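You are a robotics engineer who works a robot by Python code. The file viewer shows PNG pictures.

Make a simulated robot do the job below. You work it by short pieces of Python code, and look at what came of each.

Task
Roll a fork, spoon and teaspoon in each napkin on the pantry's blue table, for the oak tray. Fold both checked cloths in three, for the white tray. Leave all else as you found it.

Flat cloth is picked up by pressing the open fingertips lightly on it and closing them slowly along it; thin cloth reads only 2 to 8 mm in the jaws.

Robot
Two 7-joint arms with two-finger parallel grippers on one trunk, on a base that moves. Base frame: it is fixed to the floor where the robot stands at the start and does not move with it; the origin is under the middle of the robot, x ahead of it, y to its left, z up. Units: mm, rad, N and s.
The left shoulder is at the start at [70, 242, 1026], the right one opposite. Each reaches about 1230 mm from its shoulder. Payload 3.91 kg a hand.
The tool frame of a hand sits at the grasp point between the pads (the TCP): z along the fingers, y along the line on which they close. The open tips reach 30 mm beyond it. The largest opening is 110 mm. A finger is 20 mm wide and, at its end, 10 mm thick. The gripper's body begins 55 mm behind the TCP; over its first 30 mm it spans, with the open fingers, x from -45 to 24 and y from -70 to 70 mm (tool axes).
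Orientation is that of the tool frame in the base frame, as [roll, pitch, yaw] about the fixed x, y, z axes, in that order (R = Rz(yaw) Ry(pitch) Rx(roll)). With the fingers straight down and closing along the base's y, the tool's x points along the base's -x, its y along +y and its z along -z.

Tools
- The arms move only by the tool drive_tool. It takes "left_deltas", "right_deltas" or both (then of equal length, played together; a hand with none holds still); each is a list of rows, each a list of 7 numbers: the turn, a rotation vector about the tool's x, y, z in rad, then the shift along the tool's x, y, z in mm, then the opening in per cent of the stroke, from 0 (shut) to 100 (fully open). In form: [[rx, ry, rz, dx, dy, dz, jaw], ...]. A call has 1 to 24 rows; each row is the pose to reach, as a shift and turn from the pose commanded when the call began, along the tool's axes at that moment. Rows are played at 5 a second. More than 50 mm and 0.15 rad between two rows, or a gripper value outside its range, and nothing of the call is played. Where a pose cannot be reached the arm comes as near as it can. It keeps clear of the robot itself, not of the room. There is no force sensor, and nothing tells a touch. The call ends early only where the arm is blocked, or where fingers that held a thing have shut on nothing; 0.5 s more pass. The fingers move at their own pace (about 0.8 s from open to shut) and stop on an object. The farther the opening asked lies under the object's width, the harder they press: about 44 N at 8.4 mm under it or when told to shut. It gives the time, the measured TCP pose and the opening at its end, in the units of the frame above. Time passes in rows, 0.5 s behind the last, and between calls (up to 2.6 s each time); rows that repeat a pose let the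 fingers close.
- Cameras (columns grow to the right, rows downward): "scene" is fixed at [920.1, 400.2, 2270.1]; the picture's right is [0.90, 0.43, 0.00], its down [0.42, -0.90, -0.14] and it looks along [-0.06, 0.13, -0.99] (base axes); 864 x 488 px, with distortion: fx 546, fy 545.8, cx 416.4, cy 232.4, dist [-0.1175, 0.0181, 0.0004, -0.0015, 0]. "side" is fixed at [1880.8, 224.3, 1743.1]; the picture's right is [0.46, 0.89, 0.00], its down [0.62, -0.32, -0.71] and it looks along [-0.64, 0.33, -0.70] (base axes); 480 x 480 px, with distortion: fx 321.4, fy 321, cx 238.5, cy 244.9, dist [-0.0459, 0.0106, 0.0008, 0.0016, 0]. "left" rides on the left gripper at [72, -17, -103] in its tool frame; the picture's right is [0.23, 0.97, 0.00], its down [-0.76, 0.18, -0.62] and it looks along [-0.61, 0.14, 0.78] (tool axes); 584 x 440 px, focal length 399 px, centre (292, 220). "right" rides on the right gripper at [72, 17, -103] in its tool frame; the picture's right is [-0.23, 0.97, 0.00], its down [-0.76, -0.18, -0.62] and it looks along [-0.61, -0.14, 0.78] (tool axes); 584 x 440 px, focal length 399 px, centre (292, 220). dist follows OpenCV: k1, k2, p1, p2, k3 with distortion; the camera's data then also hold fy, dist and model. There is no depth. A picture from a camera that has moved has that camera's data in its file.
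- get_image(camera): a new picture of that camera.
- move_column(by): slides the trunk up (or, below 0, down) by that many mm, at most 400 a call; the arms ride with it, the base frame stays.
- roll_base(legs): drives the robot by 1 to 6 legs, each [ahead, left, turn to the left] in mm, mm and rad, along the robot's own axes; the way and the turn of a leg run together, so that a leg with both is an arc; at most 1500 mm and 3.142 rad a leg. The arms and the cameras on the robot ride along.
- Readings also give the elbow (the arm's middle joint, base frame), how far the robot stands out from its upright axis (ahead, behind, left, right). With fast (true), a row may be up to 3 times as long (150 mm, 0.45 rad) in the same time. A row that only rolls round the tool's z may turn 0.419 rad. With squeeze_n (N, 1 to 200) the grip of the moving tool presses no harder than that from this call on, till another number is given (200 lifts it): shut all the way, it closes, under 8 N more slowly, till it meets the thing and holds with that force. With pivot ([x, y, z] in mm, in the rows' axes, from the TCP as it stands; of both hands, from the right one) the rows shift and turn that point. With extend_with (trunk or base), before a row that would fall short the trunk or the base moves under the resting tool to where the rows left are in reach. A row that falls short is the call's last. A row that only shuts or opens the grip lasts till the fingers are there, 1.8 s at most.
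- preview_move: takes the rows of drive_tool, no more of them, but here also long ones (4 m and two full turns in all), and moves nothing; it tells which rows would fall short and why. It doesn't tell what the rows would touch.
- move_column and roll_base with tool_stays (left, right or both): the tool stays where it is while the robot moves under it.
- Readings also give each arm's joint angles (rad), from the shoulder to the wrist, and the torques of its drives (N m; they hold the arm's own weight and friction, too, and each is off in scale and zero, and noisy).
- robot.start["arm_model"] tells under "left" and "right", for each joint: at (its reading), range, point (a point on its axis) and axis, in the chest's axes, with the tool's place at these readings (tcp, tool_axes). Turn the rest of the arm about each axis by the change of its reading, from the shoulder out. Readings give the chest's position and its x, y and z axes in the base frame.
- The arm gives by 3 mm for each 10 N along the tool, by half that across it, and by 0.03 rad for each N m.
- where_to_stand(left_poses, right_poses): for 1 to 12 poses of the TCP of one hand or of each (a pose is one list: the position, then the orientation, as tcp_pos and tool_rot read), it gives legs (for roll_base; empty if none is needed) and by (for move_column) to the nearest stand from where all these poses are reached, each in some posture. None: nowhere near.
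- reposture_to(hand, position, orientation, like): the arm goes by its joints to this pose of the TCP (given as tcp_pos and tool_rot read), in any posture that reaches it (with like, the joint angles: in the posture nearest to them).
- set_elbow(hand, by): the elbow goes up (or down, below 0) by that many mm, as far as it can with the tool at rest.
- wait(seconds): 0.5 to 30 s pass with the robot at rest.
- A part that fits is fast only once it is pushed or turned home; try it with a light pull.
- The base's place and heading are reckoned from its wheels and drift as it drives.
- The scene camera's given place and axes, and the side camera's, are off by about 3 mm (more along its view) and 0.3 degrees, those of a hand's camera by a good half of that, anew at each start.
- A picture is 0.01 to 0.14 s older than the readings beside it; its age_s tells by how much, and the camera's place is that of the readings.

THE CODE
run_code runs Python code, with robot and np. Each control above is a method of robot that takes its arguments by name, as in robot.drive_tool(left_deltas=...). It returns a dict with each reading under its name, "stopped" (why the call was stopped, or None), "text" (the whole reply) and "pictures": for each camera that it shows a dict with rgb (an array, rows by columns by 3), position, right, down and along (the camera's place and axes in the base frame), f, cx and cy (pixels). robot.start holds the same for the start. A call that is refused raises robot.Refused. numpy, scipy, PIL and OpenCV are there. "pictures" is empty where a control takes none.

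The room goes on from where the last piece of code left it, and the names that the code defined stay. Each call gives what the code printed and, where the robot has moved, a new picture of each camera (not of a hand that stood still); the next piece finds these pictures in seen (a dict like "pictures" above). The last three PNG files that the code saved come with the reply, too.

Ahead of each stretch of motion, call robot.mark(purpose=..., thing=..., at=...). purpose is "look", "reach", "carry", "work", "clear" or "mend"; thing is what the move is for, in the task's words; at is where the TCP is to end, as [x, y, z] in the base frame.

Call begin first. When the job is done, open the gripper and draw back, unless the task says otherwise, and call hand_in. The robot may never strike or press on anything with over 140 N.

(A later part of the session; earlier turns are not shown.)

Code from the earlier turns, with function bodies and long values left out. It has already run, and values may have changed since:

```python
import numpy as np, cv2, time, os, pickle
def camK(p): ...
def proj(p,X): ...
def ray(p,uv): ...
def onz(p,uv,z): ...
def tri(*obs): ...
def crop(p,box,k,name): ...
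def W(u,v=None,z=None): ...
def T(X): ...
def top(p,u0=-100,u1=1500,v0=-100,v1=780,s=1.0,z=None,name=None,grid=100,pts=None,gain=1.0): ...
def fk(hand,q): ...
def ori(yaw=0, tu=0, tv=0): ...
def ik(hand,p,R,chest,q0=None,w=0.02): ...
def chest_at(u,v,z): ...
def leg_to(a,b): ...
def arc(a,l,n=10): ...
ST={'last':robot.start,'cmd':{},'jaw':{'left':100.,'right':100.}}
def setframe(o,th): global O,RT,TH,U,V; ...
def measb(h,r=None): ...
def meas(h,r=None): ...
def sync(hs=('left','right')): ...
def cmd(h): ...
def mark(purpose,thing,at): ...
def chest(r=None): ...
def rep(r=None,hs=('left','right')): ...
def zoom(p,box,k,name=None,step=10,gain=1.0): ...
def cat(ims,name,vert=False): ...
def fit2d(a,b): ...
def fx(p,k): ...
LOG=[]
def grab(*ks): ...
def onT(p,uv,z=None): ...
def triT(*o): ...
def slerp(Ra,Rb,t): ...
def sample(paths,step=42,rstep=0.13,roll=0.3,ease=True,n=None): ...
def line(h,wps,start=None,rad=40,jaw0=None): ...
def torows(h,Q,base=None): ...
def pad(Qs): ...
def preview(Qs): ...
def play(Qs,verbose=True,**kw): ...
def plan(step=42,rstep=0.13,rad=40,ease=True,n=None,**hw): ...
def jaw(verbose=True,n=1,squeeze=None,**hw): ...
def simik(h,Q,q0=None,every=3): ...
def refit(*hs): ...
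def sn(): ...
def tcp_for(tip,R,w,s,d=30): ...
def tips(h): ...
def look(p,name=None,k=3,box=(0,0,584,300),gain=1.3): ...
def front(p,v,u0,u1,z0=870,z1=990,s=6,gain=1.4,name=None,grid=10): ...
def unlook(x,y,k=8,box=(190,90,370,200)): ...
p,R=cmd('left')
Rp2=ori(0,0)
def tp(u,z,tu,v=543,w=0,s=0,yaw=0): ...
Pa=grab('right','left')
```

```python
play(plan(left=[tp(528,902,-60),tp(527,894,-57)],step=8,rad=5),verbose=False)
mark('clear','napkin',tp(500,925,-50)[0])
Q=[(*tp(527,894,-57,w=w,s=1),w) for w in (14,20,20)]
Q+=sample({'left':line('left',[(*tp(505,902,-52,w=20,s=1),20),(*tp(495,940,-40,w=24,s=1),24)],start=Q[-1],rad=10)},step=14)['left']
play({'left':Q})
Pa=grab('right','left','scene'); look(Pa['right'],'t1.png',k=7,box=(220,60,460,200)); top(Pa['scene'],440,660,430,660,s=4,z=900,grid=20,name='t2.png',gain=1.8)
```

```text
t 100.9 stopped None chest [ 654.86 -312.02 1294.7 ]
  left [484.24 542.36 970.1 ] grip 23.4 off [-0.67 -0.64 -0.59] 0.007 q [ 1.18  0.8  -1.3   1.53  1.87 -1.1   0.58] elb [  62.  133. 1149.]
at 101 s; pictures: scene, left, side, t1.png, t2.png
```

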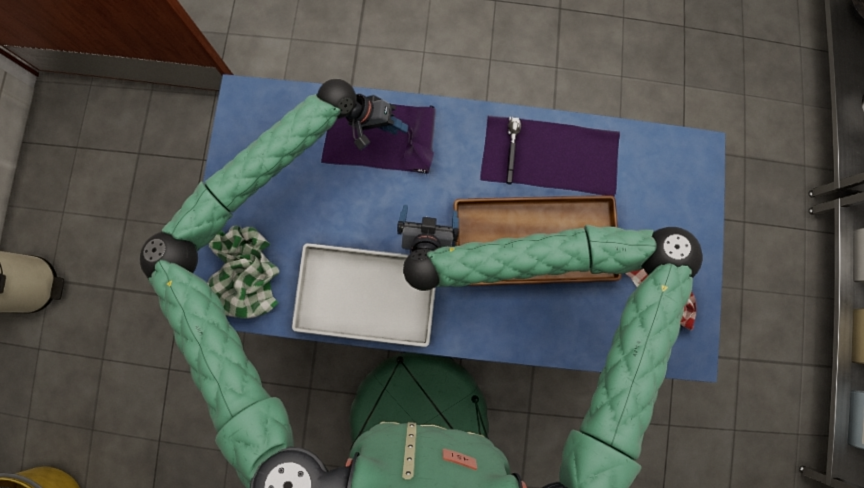

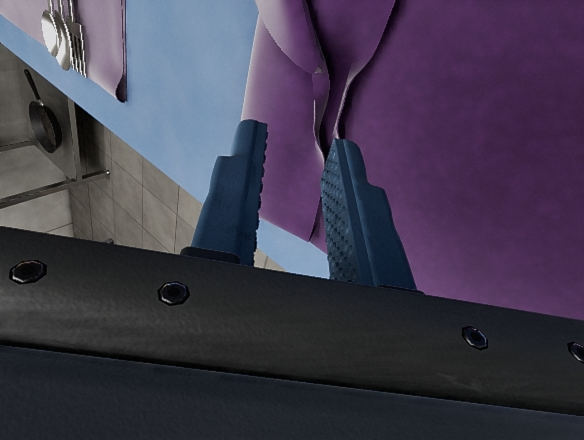

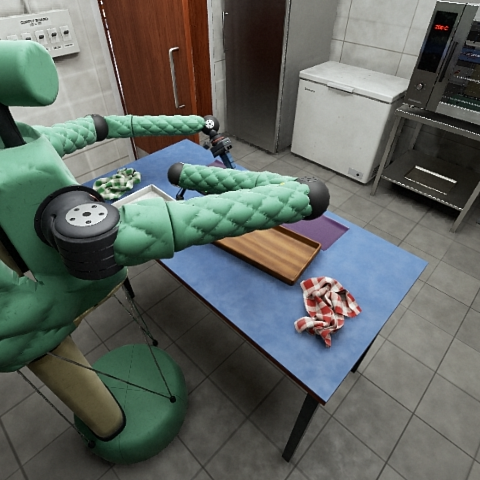

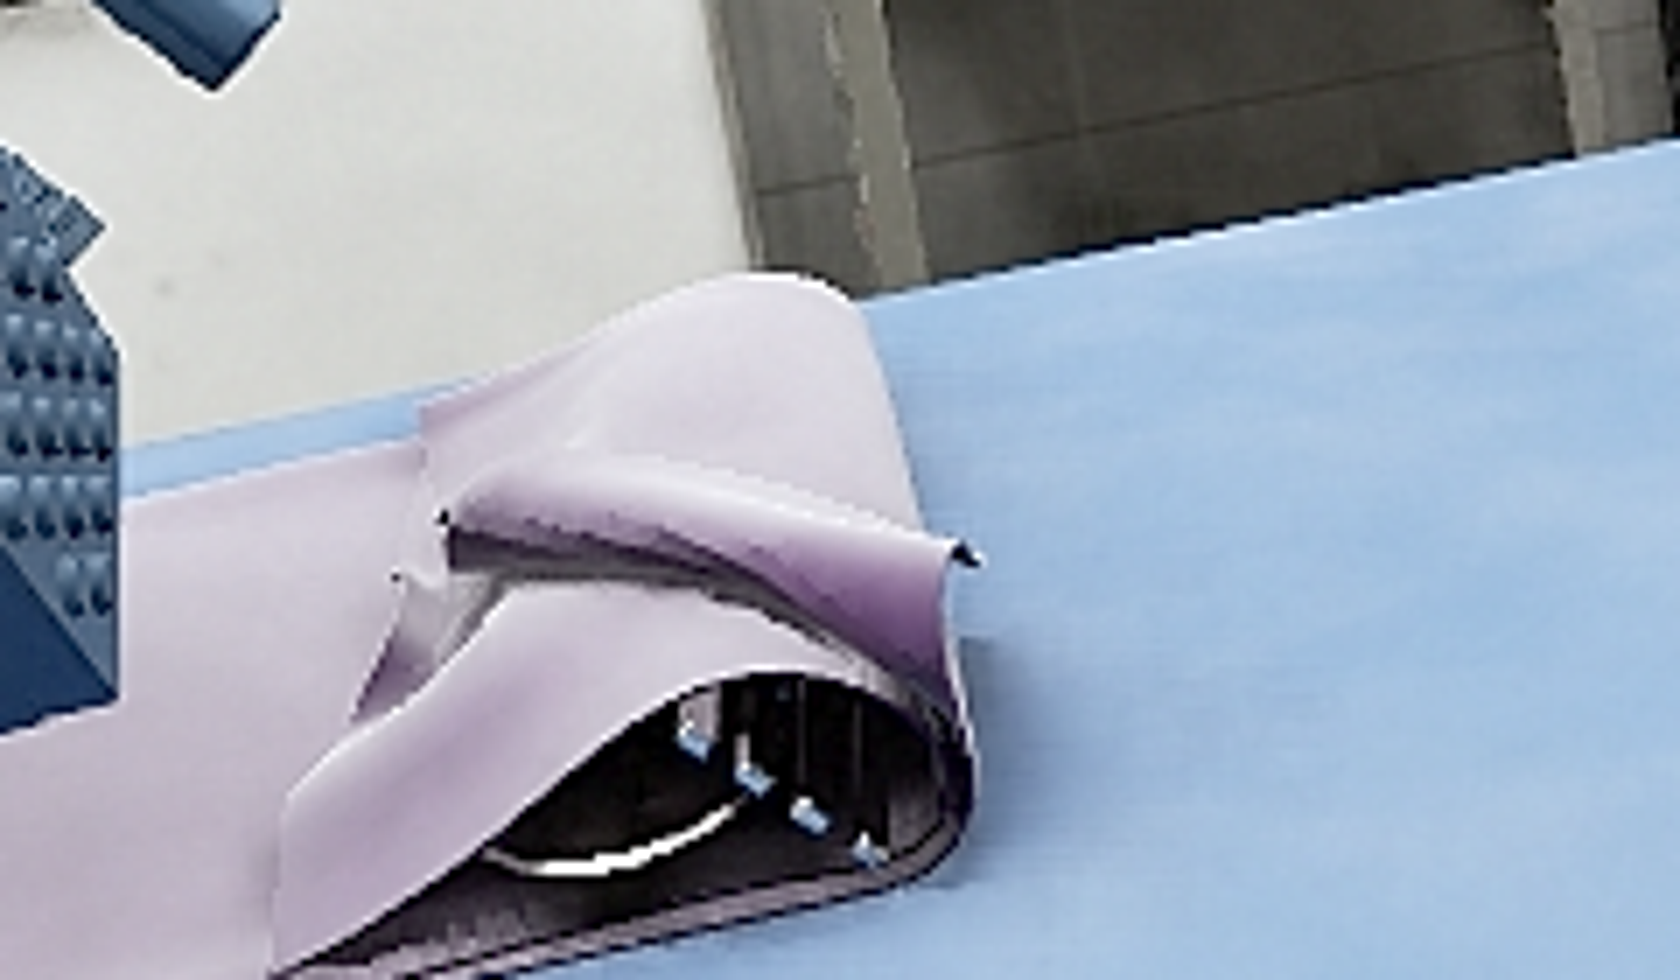

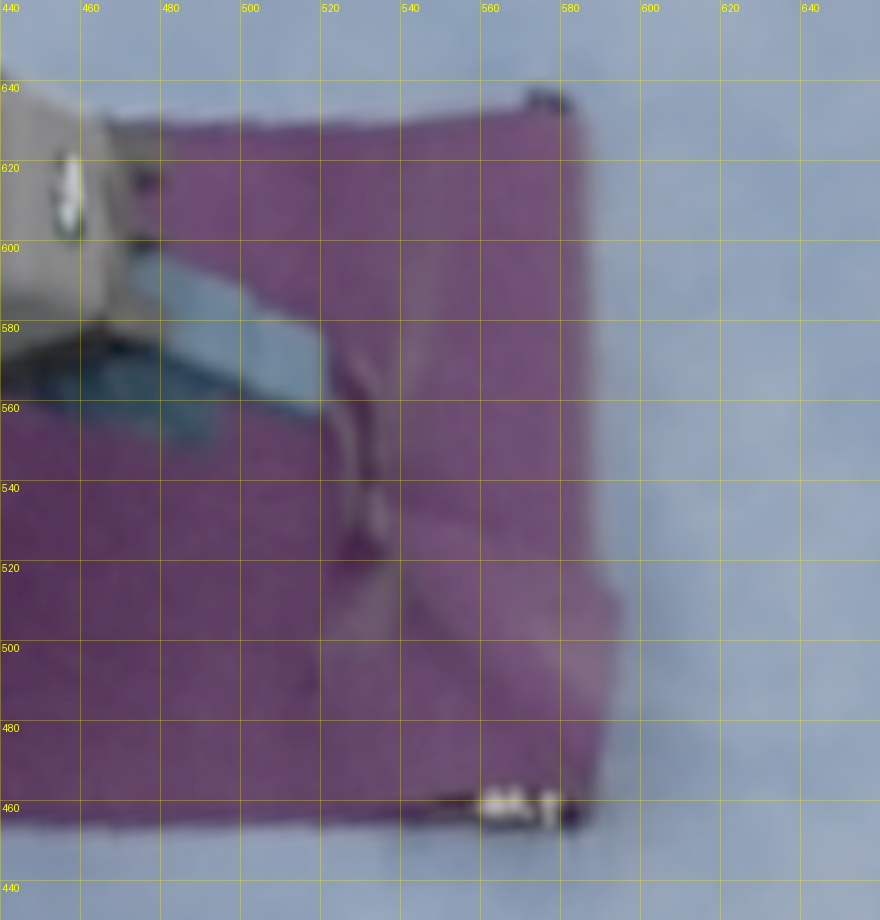

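```python
rep()
cat([front(Pa['right'],455,490,630,870,950,s=6),front(Pa['right'],555,490,630,870,950,s=6)],'t1.png')
# gripper body width from the earlier end-on picture
Pb=[l for l in LOG if 'right' in l and 'left' in l]
for l in Pb:
    if abs(T(l['left']['position'])[0]-675)<8: Pq=l
print(T(Pq['left']['position']))
front(Pq['right'],543-24,560,760,870,1030,s=5,name='t2.png')
```

```text
t 100.9 stopped None chest [ 654.86 -312.02 1294.7 ]
  left [484.24 542.36 970.1 ] grip 23.4 off [-0.67 -0.64 -0.59] 0.007 q [ 1.18  0.8  -1.3   1.53  1.87 -1.1   0.58] elb [  62.  133. 1149.]
  right [598.26 320.4  985.3 ] grip 110.0 off [-1.32  0.13  0.16] 0.005 q [ 1.47  0.39 -1.84  2.16  0.55 -1.59  1.86] elb [1084.  246. 1232.]
[ 676.14  471.39 1013.7 ]
at 101 s; pictures: t1.png, t2.png
```

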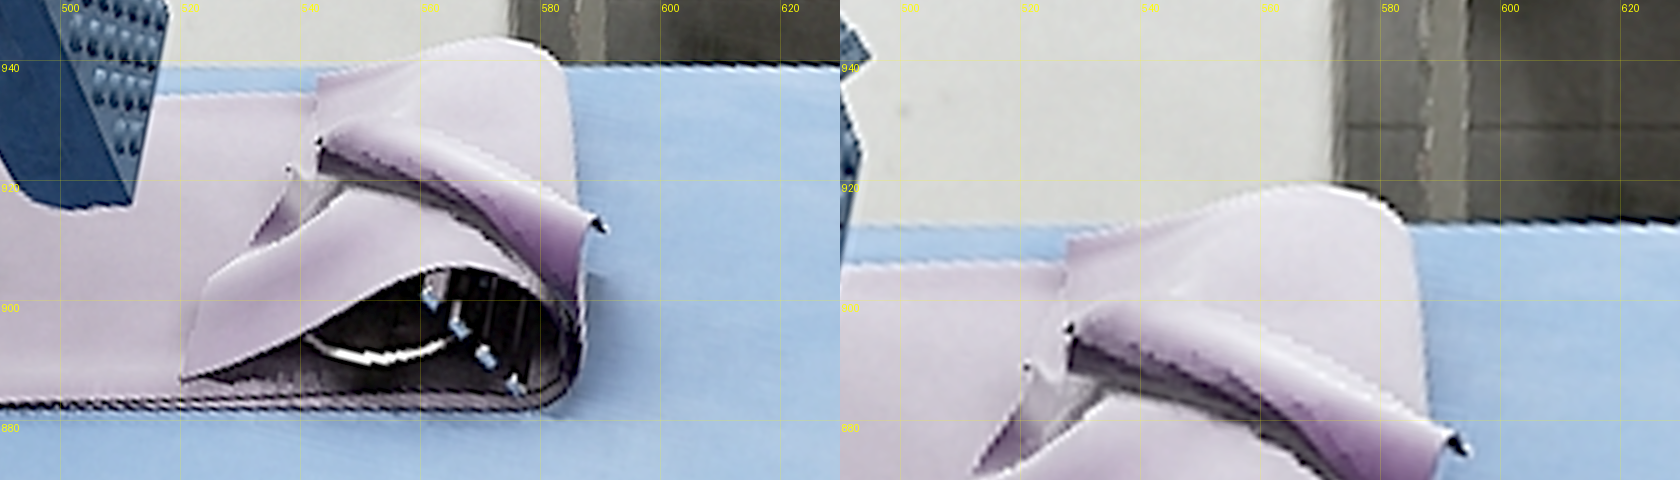

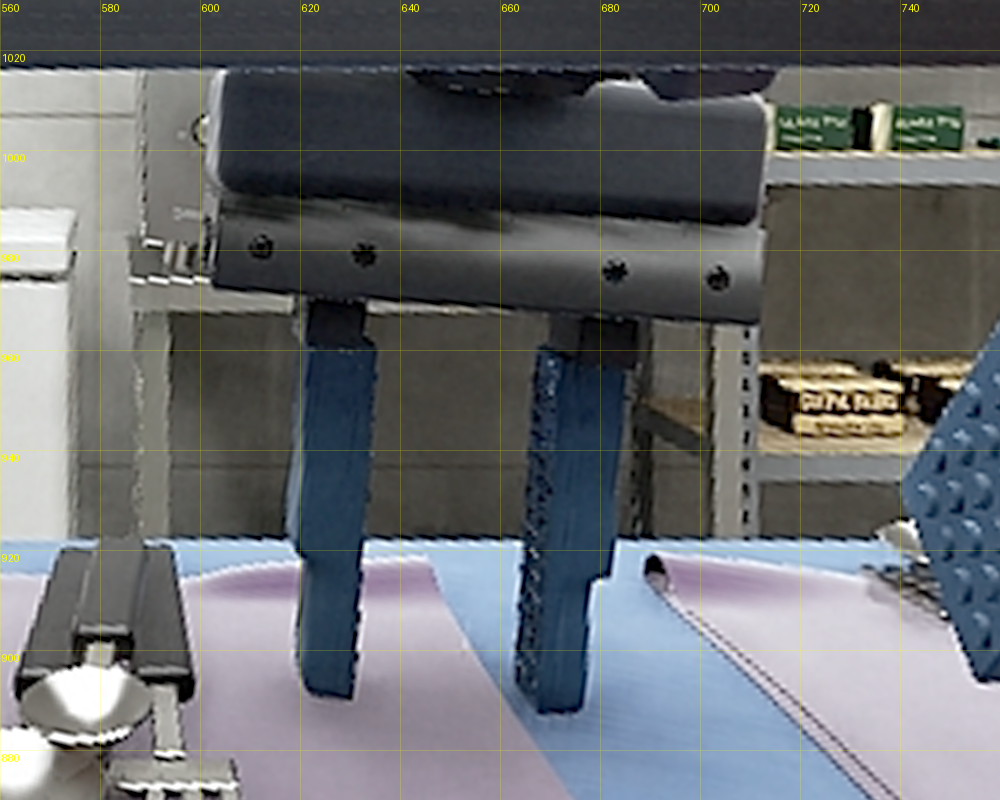

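```python
def gp(u,tu,w,floor,v=555,yaw=0):
    """pose with the tips' midpoint at u and the lowest fingertip corner at z=floor"""
    R=ori(yaw,tu); z=floor+(w/2+10)*abs(np.sin(np.radians(tu)))
    return (tcp_for((u,v,z),R,0,0),R,w)
g=gp(567,10,54,880.5)
mark('reach','napkin roll',g[0])
Q=plan(left=[(tcp_for((545,550,945),ori(0,-10),0,0),ori(0,-10),50),(g[0]-35*g[1][:,2],g[1],54),g],step=22,rad=15)['left']
Q+=[gp(567,10,w,880.5) for w in (48,42,36)]
play({'left':Q},squeeze_n=15,verbose=False)
Pa=grab('right'); a=look(Pa['right'],None,k=6,box=(220,60,380,200))
p,R,_=gp(567,10,30,880.5); play({'left':[(p,R,0)]*4},squeeze_n=15); print(tips('left'))
Pa=grab('right'); cat([a,look(Pa['right'],None,k=6,box=(220,60,380,200))],'t1.png')
```

```text
t 106.9 stopped None chest [ 656.99 -311.75 1295.2 ]
  left [572.56 554.73 915.  ] grip 26.5 off [ 0.35 -0.27  0.61] 0.003 q [ 1.41  0.47 -1.68  1.42  1.35 -1.51  1.01] elb [ 215.  246. 1213.]
(array([554.38, 554.76, 887.7 ]), array([580.49, 554.71, 883.18]))
at 107 s; pictures: scene, left, side, t1.png
```

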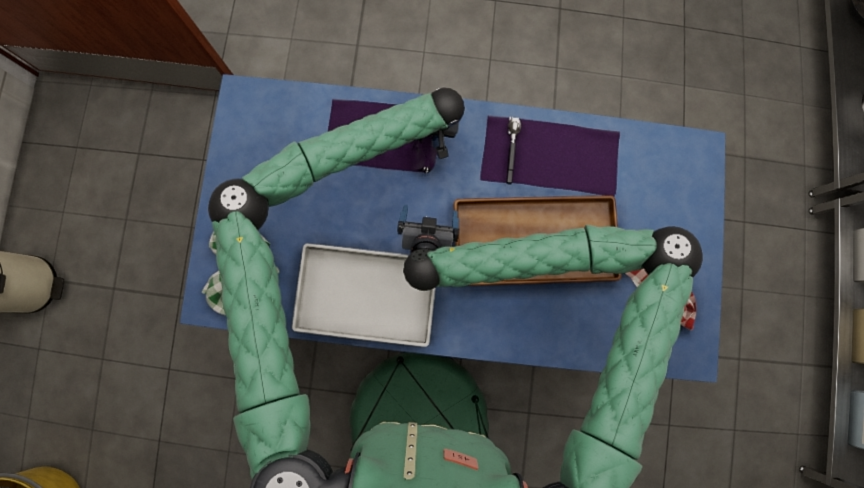

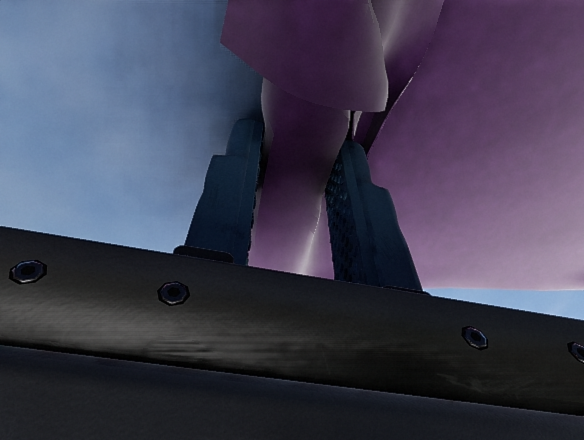

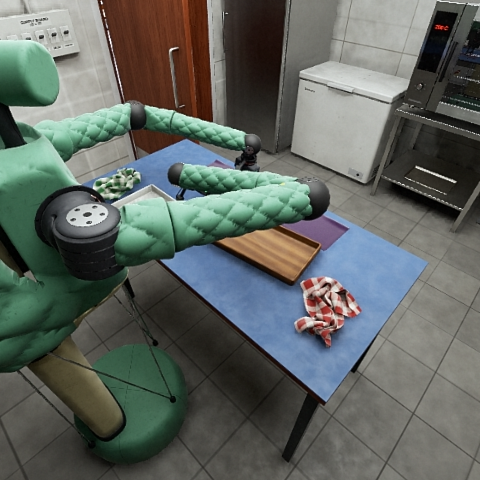

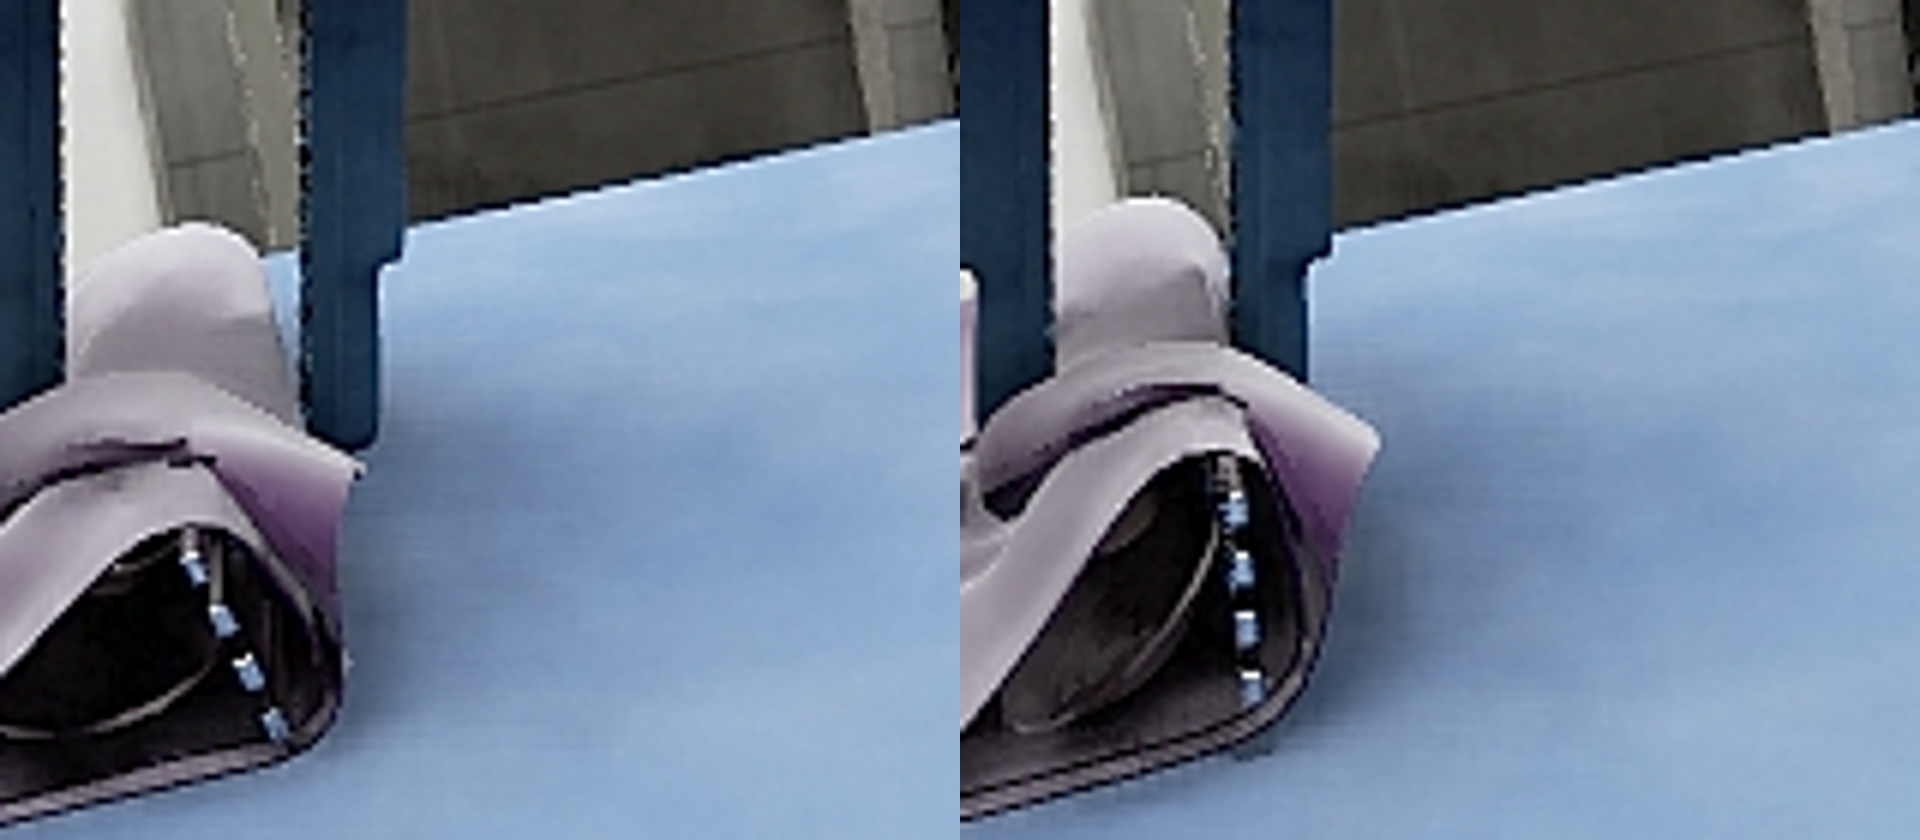

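```python
def turnQ(cu,t0,t1,w,d=11,v=555,f0=880.5,f1=884.5,du=0,dstep=7.0,yaw=0):
    n=int(np.ceil(abs(t1-t0)/dstep))+1; ws=np.ones(n); ws[0]=ws[-1]=.5; Q=[]
    for s in np.cumsum(ws)/ws.sum():
        tu=t0+(t1-t0)*s; fl=f0+(f1-f0)*min(1,s*abs(t1-t0)/max(abs(t0),12))
        p,R,_=gp(cu+du*s-d*np.sin(np.radians(tu)),tu,w,fl,v,yaw); Q.append((p,R,0))
    return Q
def sheet_end(pic,v=545,u0=280,u1=600):
    us=np.arange(u0,u1,0.5); X=W(np.c_[us,np.full(len(us),v),np.full(len(us),883.)]); m=proj(pic,X).astype(np.float32)
    c=cv2.remap(pic['rgb'],m[None,:,0],m[None,:,1],cv2.INTER_LINEAR)[0].astype(float)
    k=(c[:,0]>c[:,1]+8)&(c[:,2]>c[:,1]+8); i=np.nonzero(k)[0]
    return (us[i[0]],us[i[-1]]) if len(i) else None
mark('work','napkin roll',gp(579,-68,26.5,884.5)[0])
play({'left':turnQ(569,10,-68,26.5)})
Pa=grab('right','scene'); front(Pa['right'],455,490,640,870,970,s=7,name='t1.png'); print(sheet_end(Pa['scene'],465))
```

```text
t 110.0 stopped None chest [ 655.24 -311.85 1294.7 ]
  left [551.06 554.33 917.  ] grip 18.2 off [-0.33 -0.67 -0.3 ] 0.005 q [ 0.9   0.66 -1.04  1.38  2.19 -0.99  0.21] elb [ 118.  117. 1032.]
(np.float64(350.5), np.float64(589.5))
at 110 s; pictures: scene, left, side, t1.png
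```

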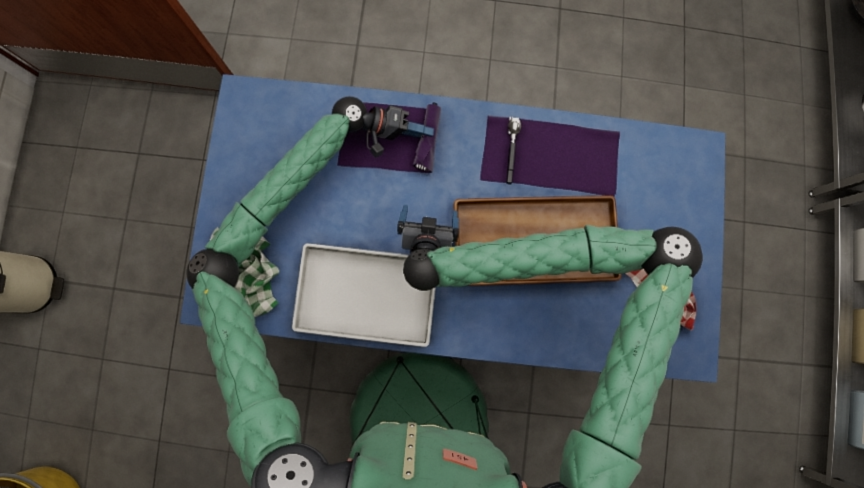

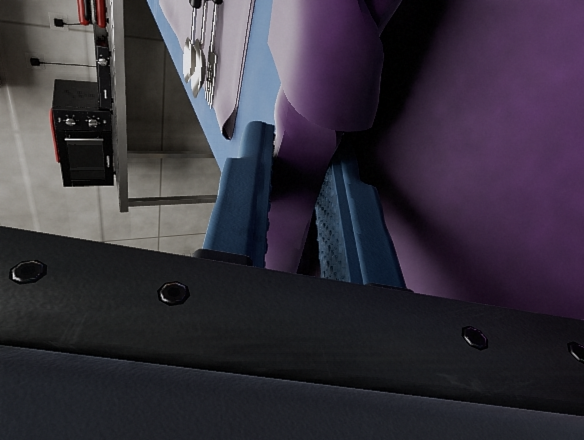

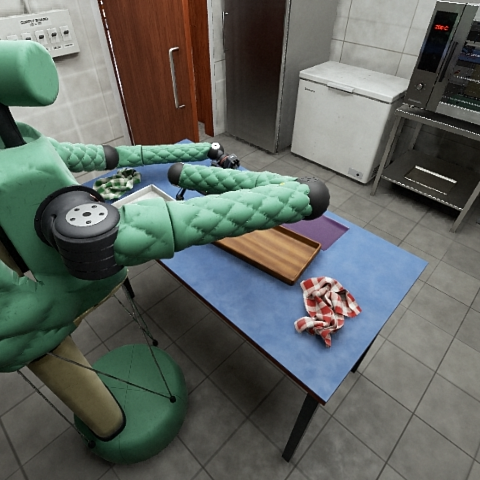

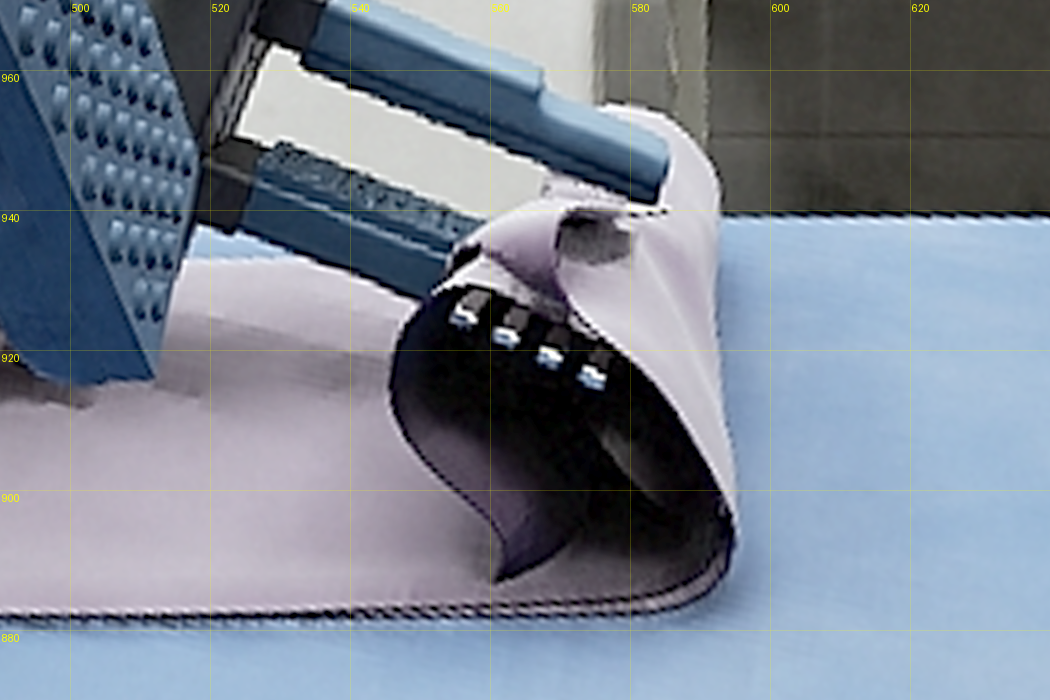

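```python
def lowtip(u,tu,w,floor,v=555,yaw=0):
    """pose with the lower finger's pad corner at u and its outer corner at z=floor"""
    R=ori(yaw,tu); s=1 if R[2,1]<0 else -1
    return (tcp_for((u,v,floor+10*abs(np.sin(np.radians(tu)))),R,w,s),R,w)
print(tips('left'))
mark('clear','napkin roll',lowtip(520,-45,36,915)[0])
Q=[(*lowtip(572,-66,18.2,884.5)[:2],0)]+[lowtip(570,-65,w,884.0) for w in (24,30,30)]
play({'left':Q},verbose=False)
Pa=grab('right'); a=front(Pa['right'],455,490,620,870,970,s=6)
Q=plan(left=[lowtip(545,-60,32,885),lowtip(520,-50,36,892),lowtip(515,-35,44,925)],step=20,rad=12)
play(Q)
Pa=grab('right','scene'); cat([a,front(Pa['right'],455,490,620,870,970,s=6)],'t1.png'); print(sheet_end(Pa['scene'],465))
top(Pa['scene'],330,660,430,660,s=4,z=900,grid=20,name='t2.png',gain=1.8)
```

```text
(array([575.54, 554.32, 897.42]), array([582.29, 554.27, 914.32]))
t 113.1 stopped None chest [ 655.34 -311.88 1295.3 ]
  left [515.55 554.15 967.4 ] grip 42.1 off [-0.27 -0.85 -0.53] 0.005 q [ 1.2   0.73 -1.31  1.51  1.76 -1.14  0.66] elb [  90.  157. 1151.]
(np.float64(350.0), np.float64(578.0))
at 113 s; pictures: scene, left, side, t1.png, t2.png
```

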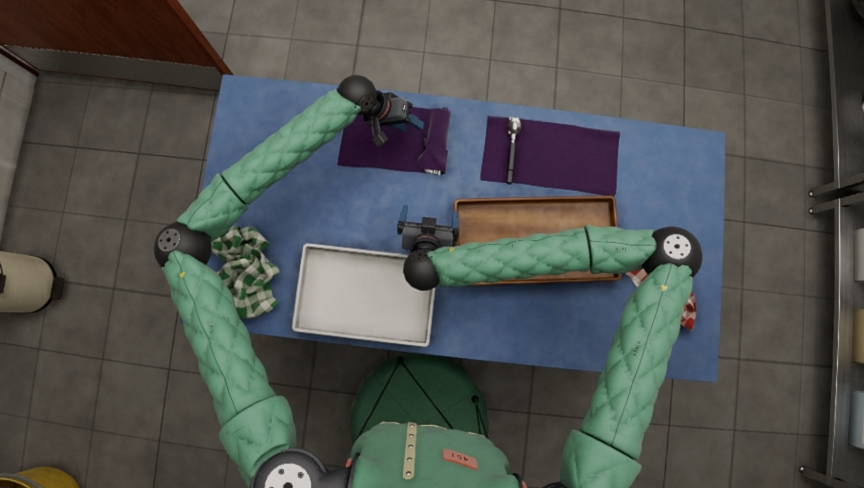

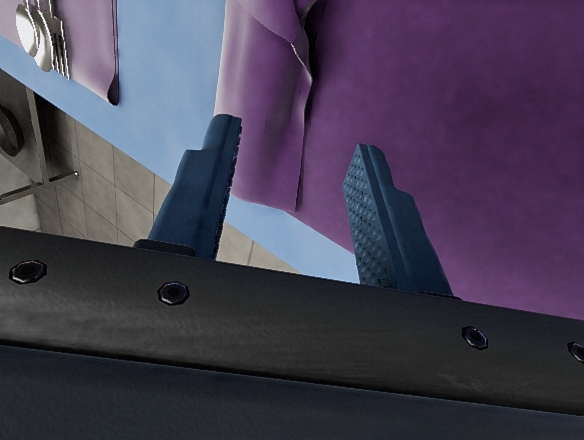

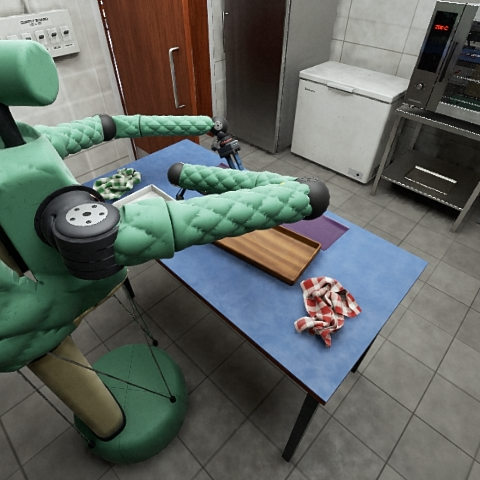

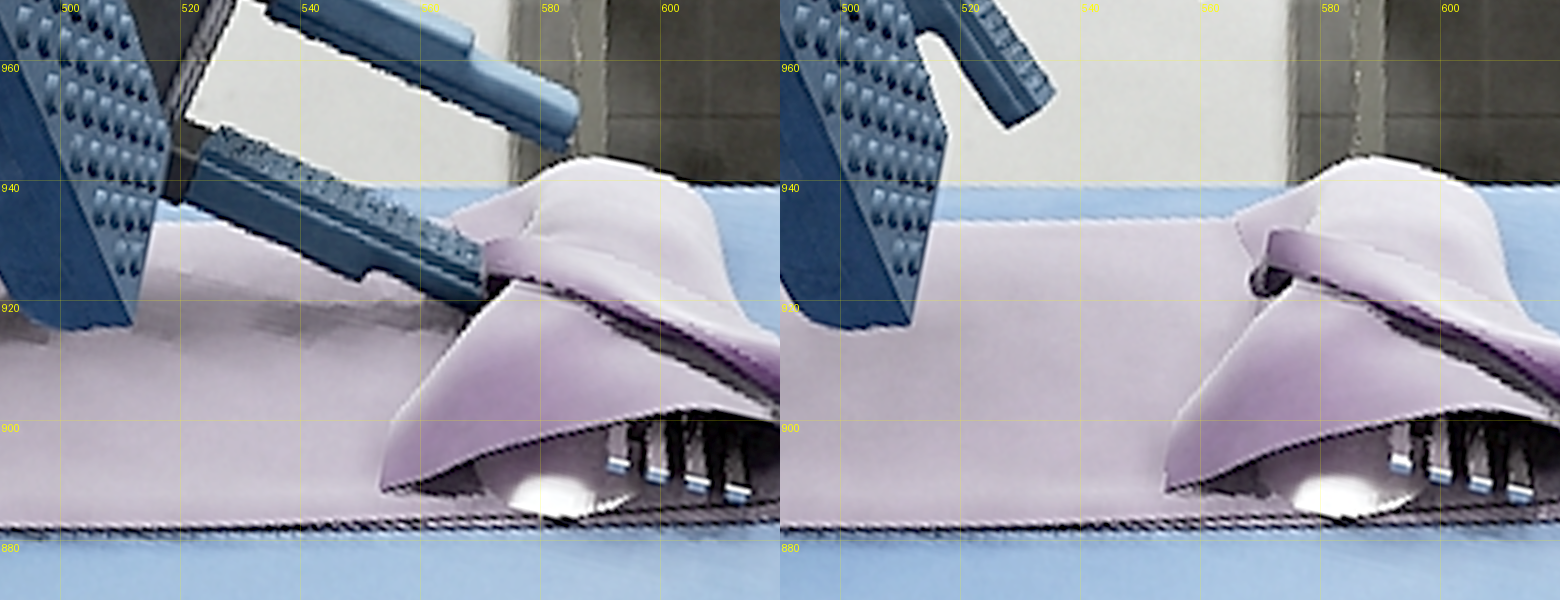

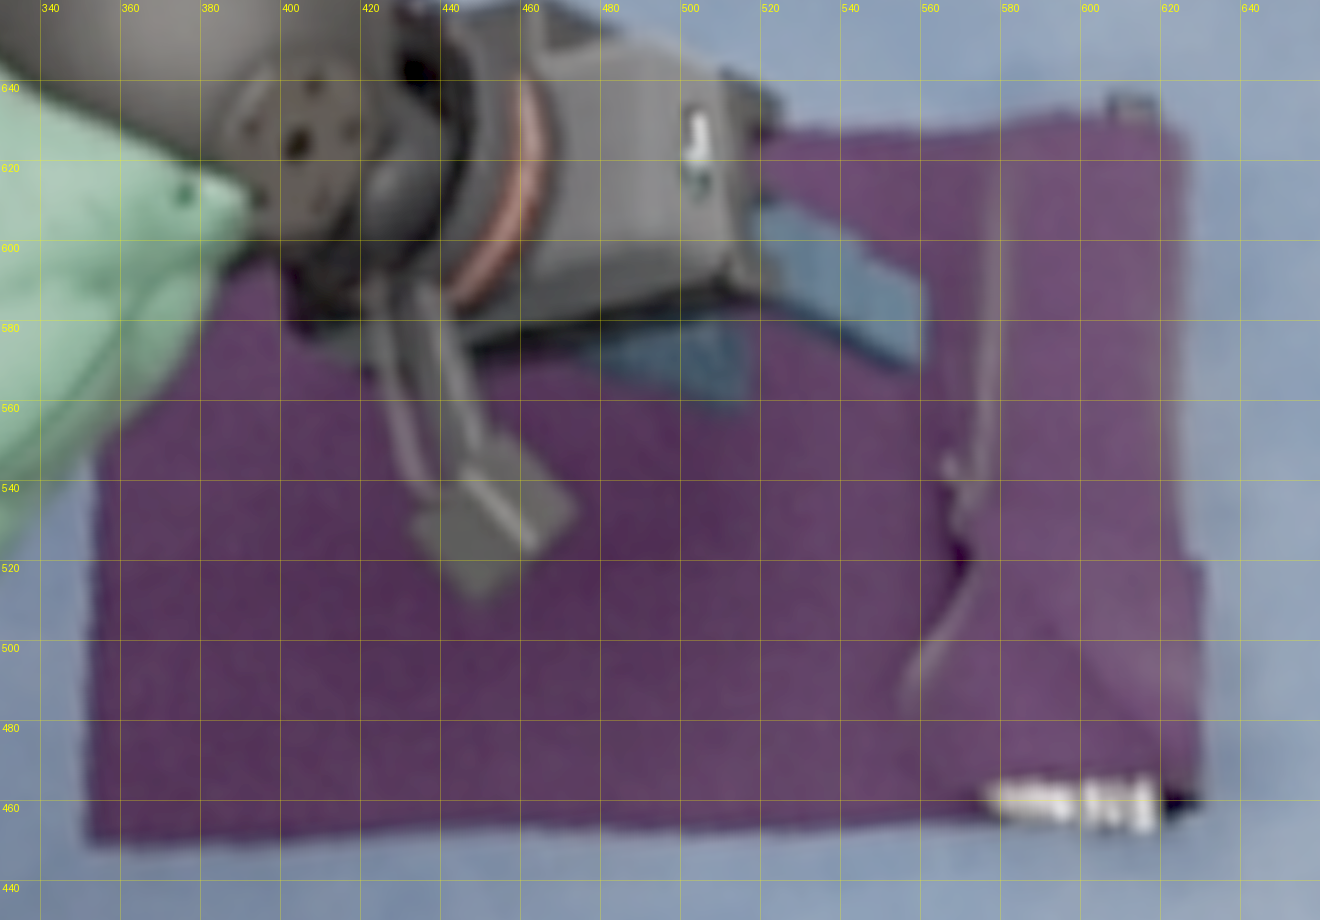

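```python
Rp=ori(0,-4); pp=tcp_for((342,540,880),Rp,37.5,1)
mark('reach','napkin',pp)
play(plan(left=[(pp+[0,0,55],Rp,37.5),(pp+[0,0,18],None)],step=35,rad=25)); refit('left')
Pa=grab('left'); top(Pa['left'],290,470,470,640,s=5,z=883,grid=20,name='t2.png')
```

```text
t 115.0 stopped None chest [ 654.68 -311.64 1295.1 ]
  left [358.78 539.71 927.8 ] grip 39.3 off [ 0.16 -0.29 -1.43] 0.003 q [ 1.32  0.84 -1.52  1.54  1.45 -1.38  0.72] elb [  46.  134. 1202.]
at 115 s; pictures: scene, left, side, t2.png
```

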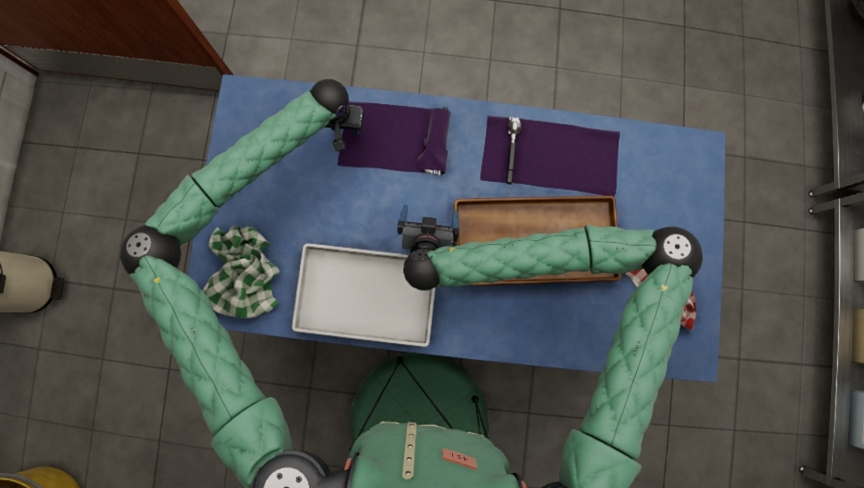

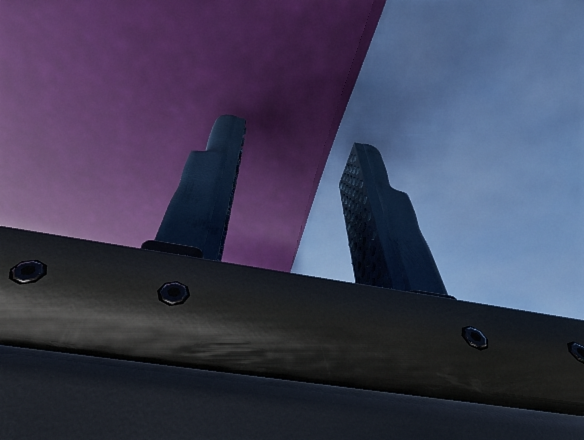

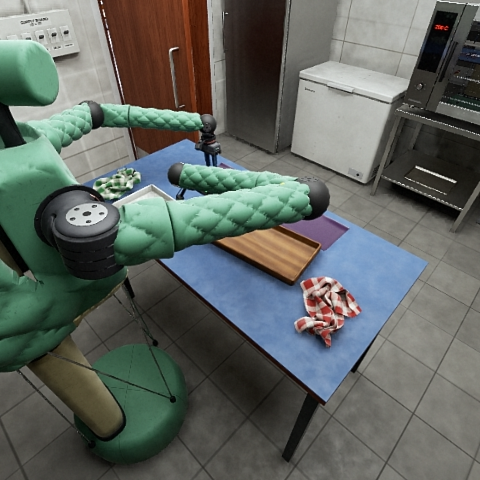

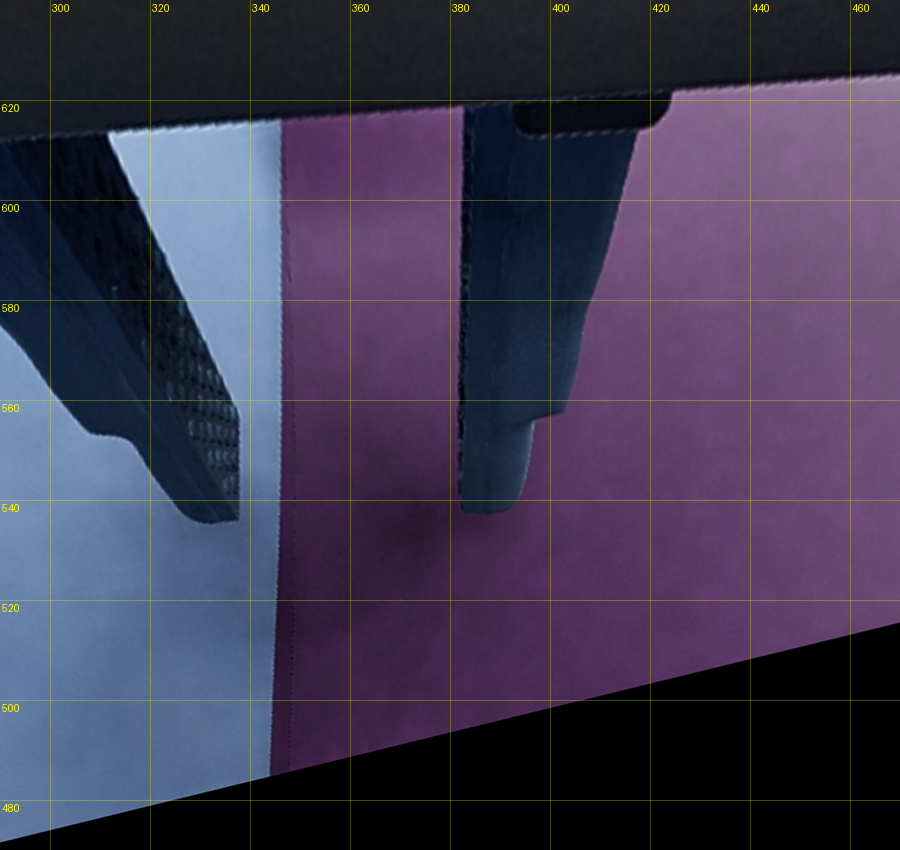

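```python
def pinchQ(h,outer,R,w0=39,zt=878.0,dw=4.3,step=8,keep_inner=True):
    """rows: set the lower (outer) fingertip at 'outer' on the table and close toward the inner one"""
    s=1 if R[2,1]<0 else -1
    inw=-s*R[:,1]*[1,1,0]; inw/=np.linalg.norm(inw); o=np.array([outer[0],outer[1],zt])
    Q=sample({h:line(h,[(tcp_for(o,R,w0,s),R,w0)])},step=step)[h]
    ws=np.linspace(w0,13.5,int(round((w0-13.5)/dw))+1)[1:]
    Q+=[(tcp_for(o+inw*(w0-w)*(1 if keep_inner else .5),R,w,s),R,w) for w in ws]
    p=Q[-1][0]+[0,0,0.8]
    return Q+[(p,R,0)]*5
play({'left':pinchQ('left',(341,540),Rp)},squeeze_n=25); print(ST['last']['left_joint torques'],tips('left'))
mark('work','napkin',tp(480,1060,0,540)[0])
arcp=lambda cu,r,a,tu=0,v=540,z0=884: tp(cu-r*np.cos(np.radians(a)),z0+r*np.sin(np.radians(a)),tu,v)
play(plan(left=[tp(370,895,-4,540),tp(312,905,-4,540),arcp(508,192,25),arcp(508,192,50),arcp(508,192,75)],right=[((565,320,985),None)],step=25,rad=30))
Pa=grab('right','scene'); look(Pa['right'],'t1.png',k=4,box=(180,40,584,280))
```

```text
t 118.4 stopped None chest [ 654.94 -312.37 1295.6 ]
  left [371.56 539.63 910.3 ] grip 7.0 off [ 0.42 -0.37  1.1 ] 0.006 q [ 1.31  0.82 -1.53  1.53  1.45 -1.36  0.73] elb [  55.  141. 1194.]
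[40.7, 6.02, 15.89, 3.09, 0.09, 0.05, -0.39] (array([370.33, 539.57, 880.12]), array([377.31, 539.58, 880.65]))
t 122.1 stopped None chest [ 655.12 -311.59 1294.1 ]
  left [ 458.42  539.84 1099.2 ] grip 5.7 off [ 0.12 -0.16 -0.26] 0.005 q [ 1.52  0.72 -1.49  1.6   1.53 -1.62  0.9 ] elb [  95.  186. 1275.]
  right [565.76 319.42 985.5 ] grip 110.0 off [ 0.76 -0.58  0.5 ] 0.004 q [ 1.46  0.32 -1.82  2.12  0.56 -1.61  1.87] elb [1050.  257. 1227.]
at 122 s; pictures: scene, right, left, side, t1.png
```

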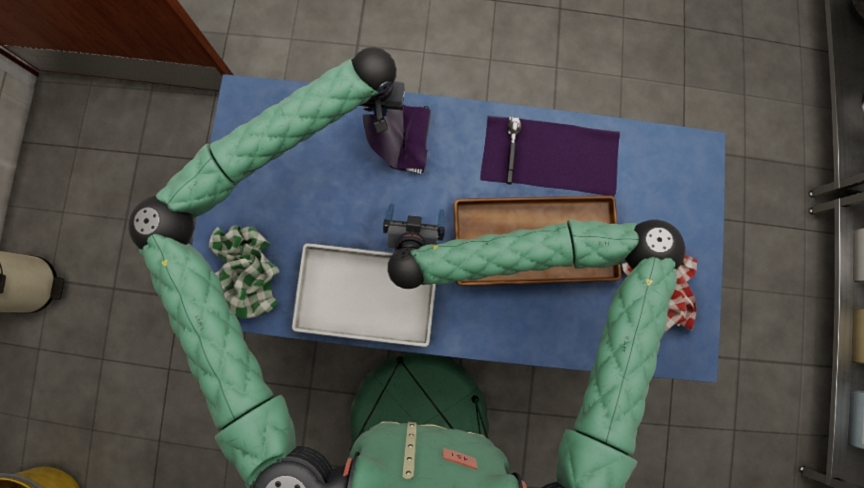

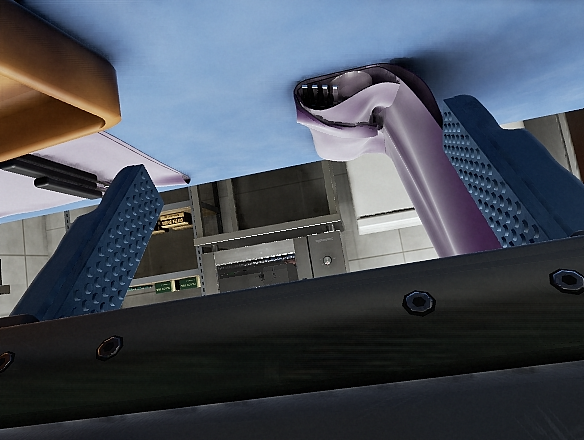

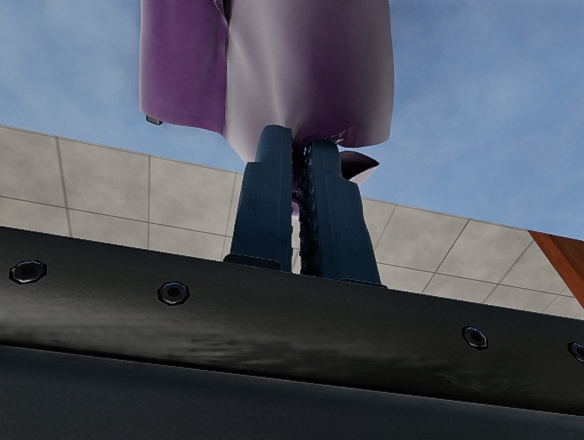

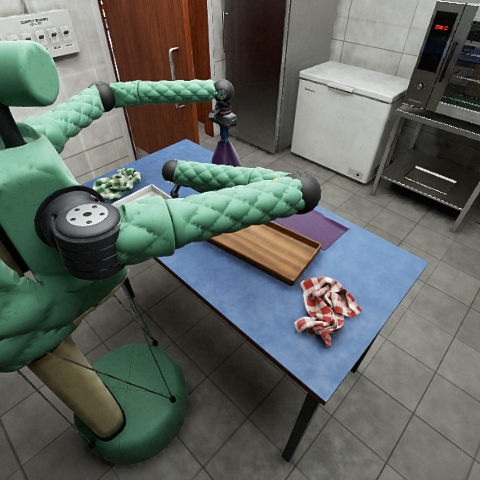

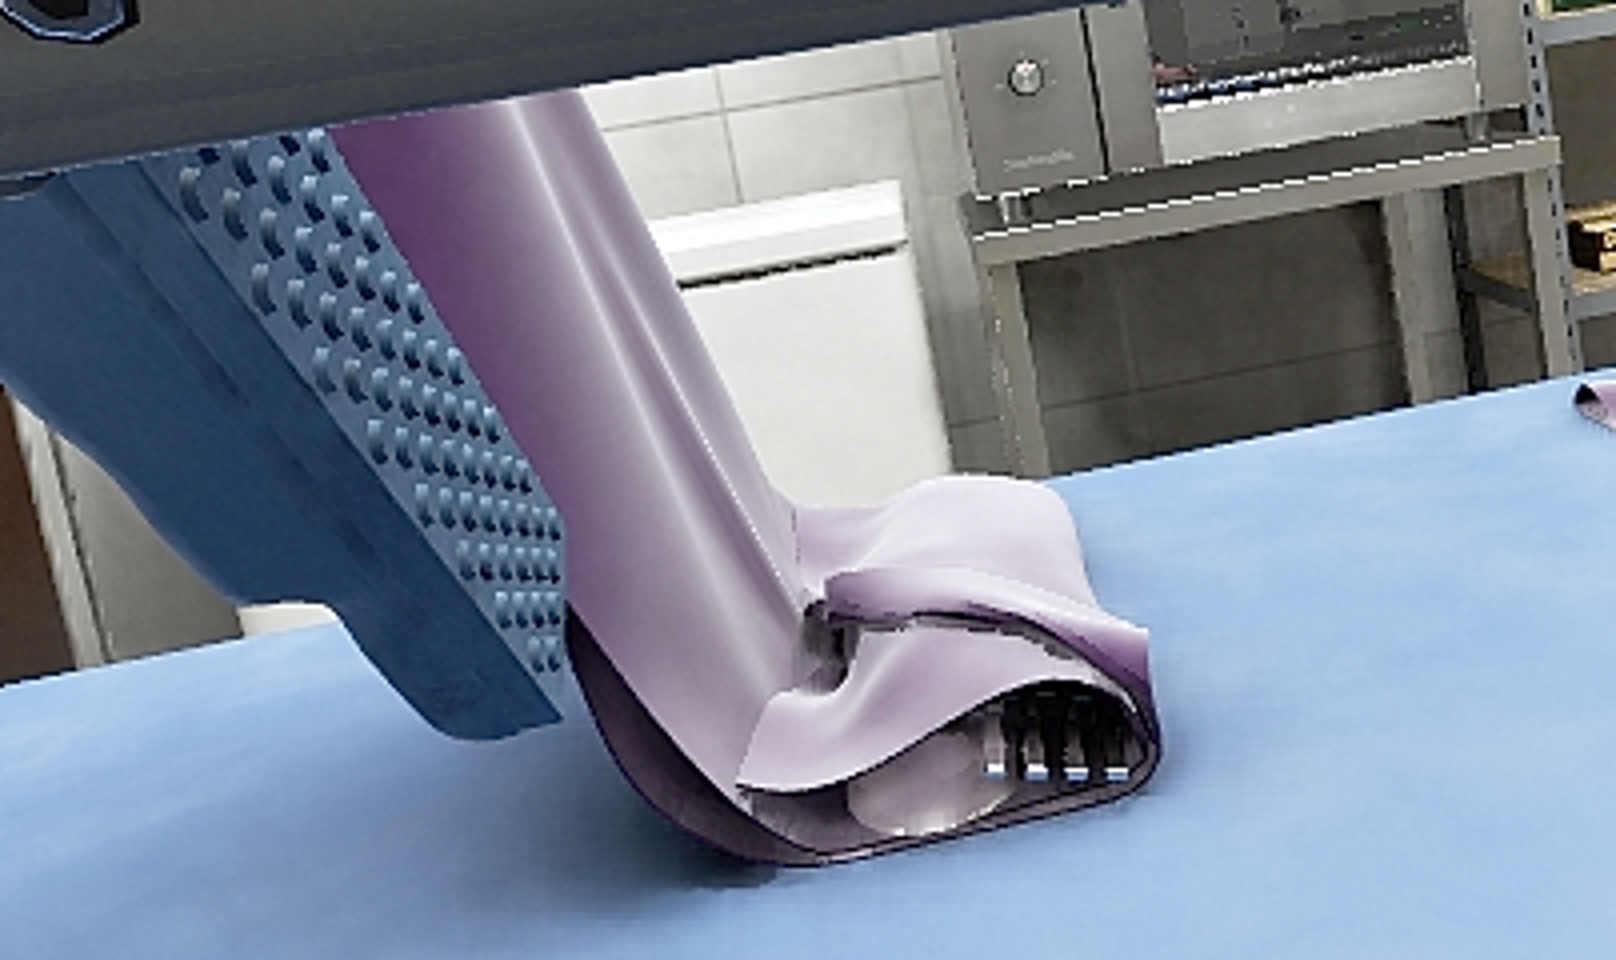

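```python
play(plan(left=[tp(520,1092,0,540),tp(570,1092,5,540)],step=20,rad=30))
Pa=grab('right'); front(Pa['right'],455,470,620,870,970,s=8,name='t1.png')
```

```text
t 123.8 stopped None chest [ 656.67 -310.89 1293.8 ]
  left [ 572.08  539.74 1121.4 ] grip 5.7 off [-0.53 -0.26 -0.49] 0.005 q [ 1.56  0.54 -1.51  1.55  1.51 -1.7   1.03] elb [ 181.  238. 1293.]
at 125 s; pictures: scene, left, side, t1.png
```

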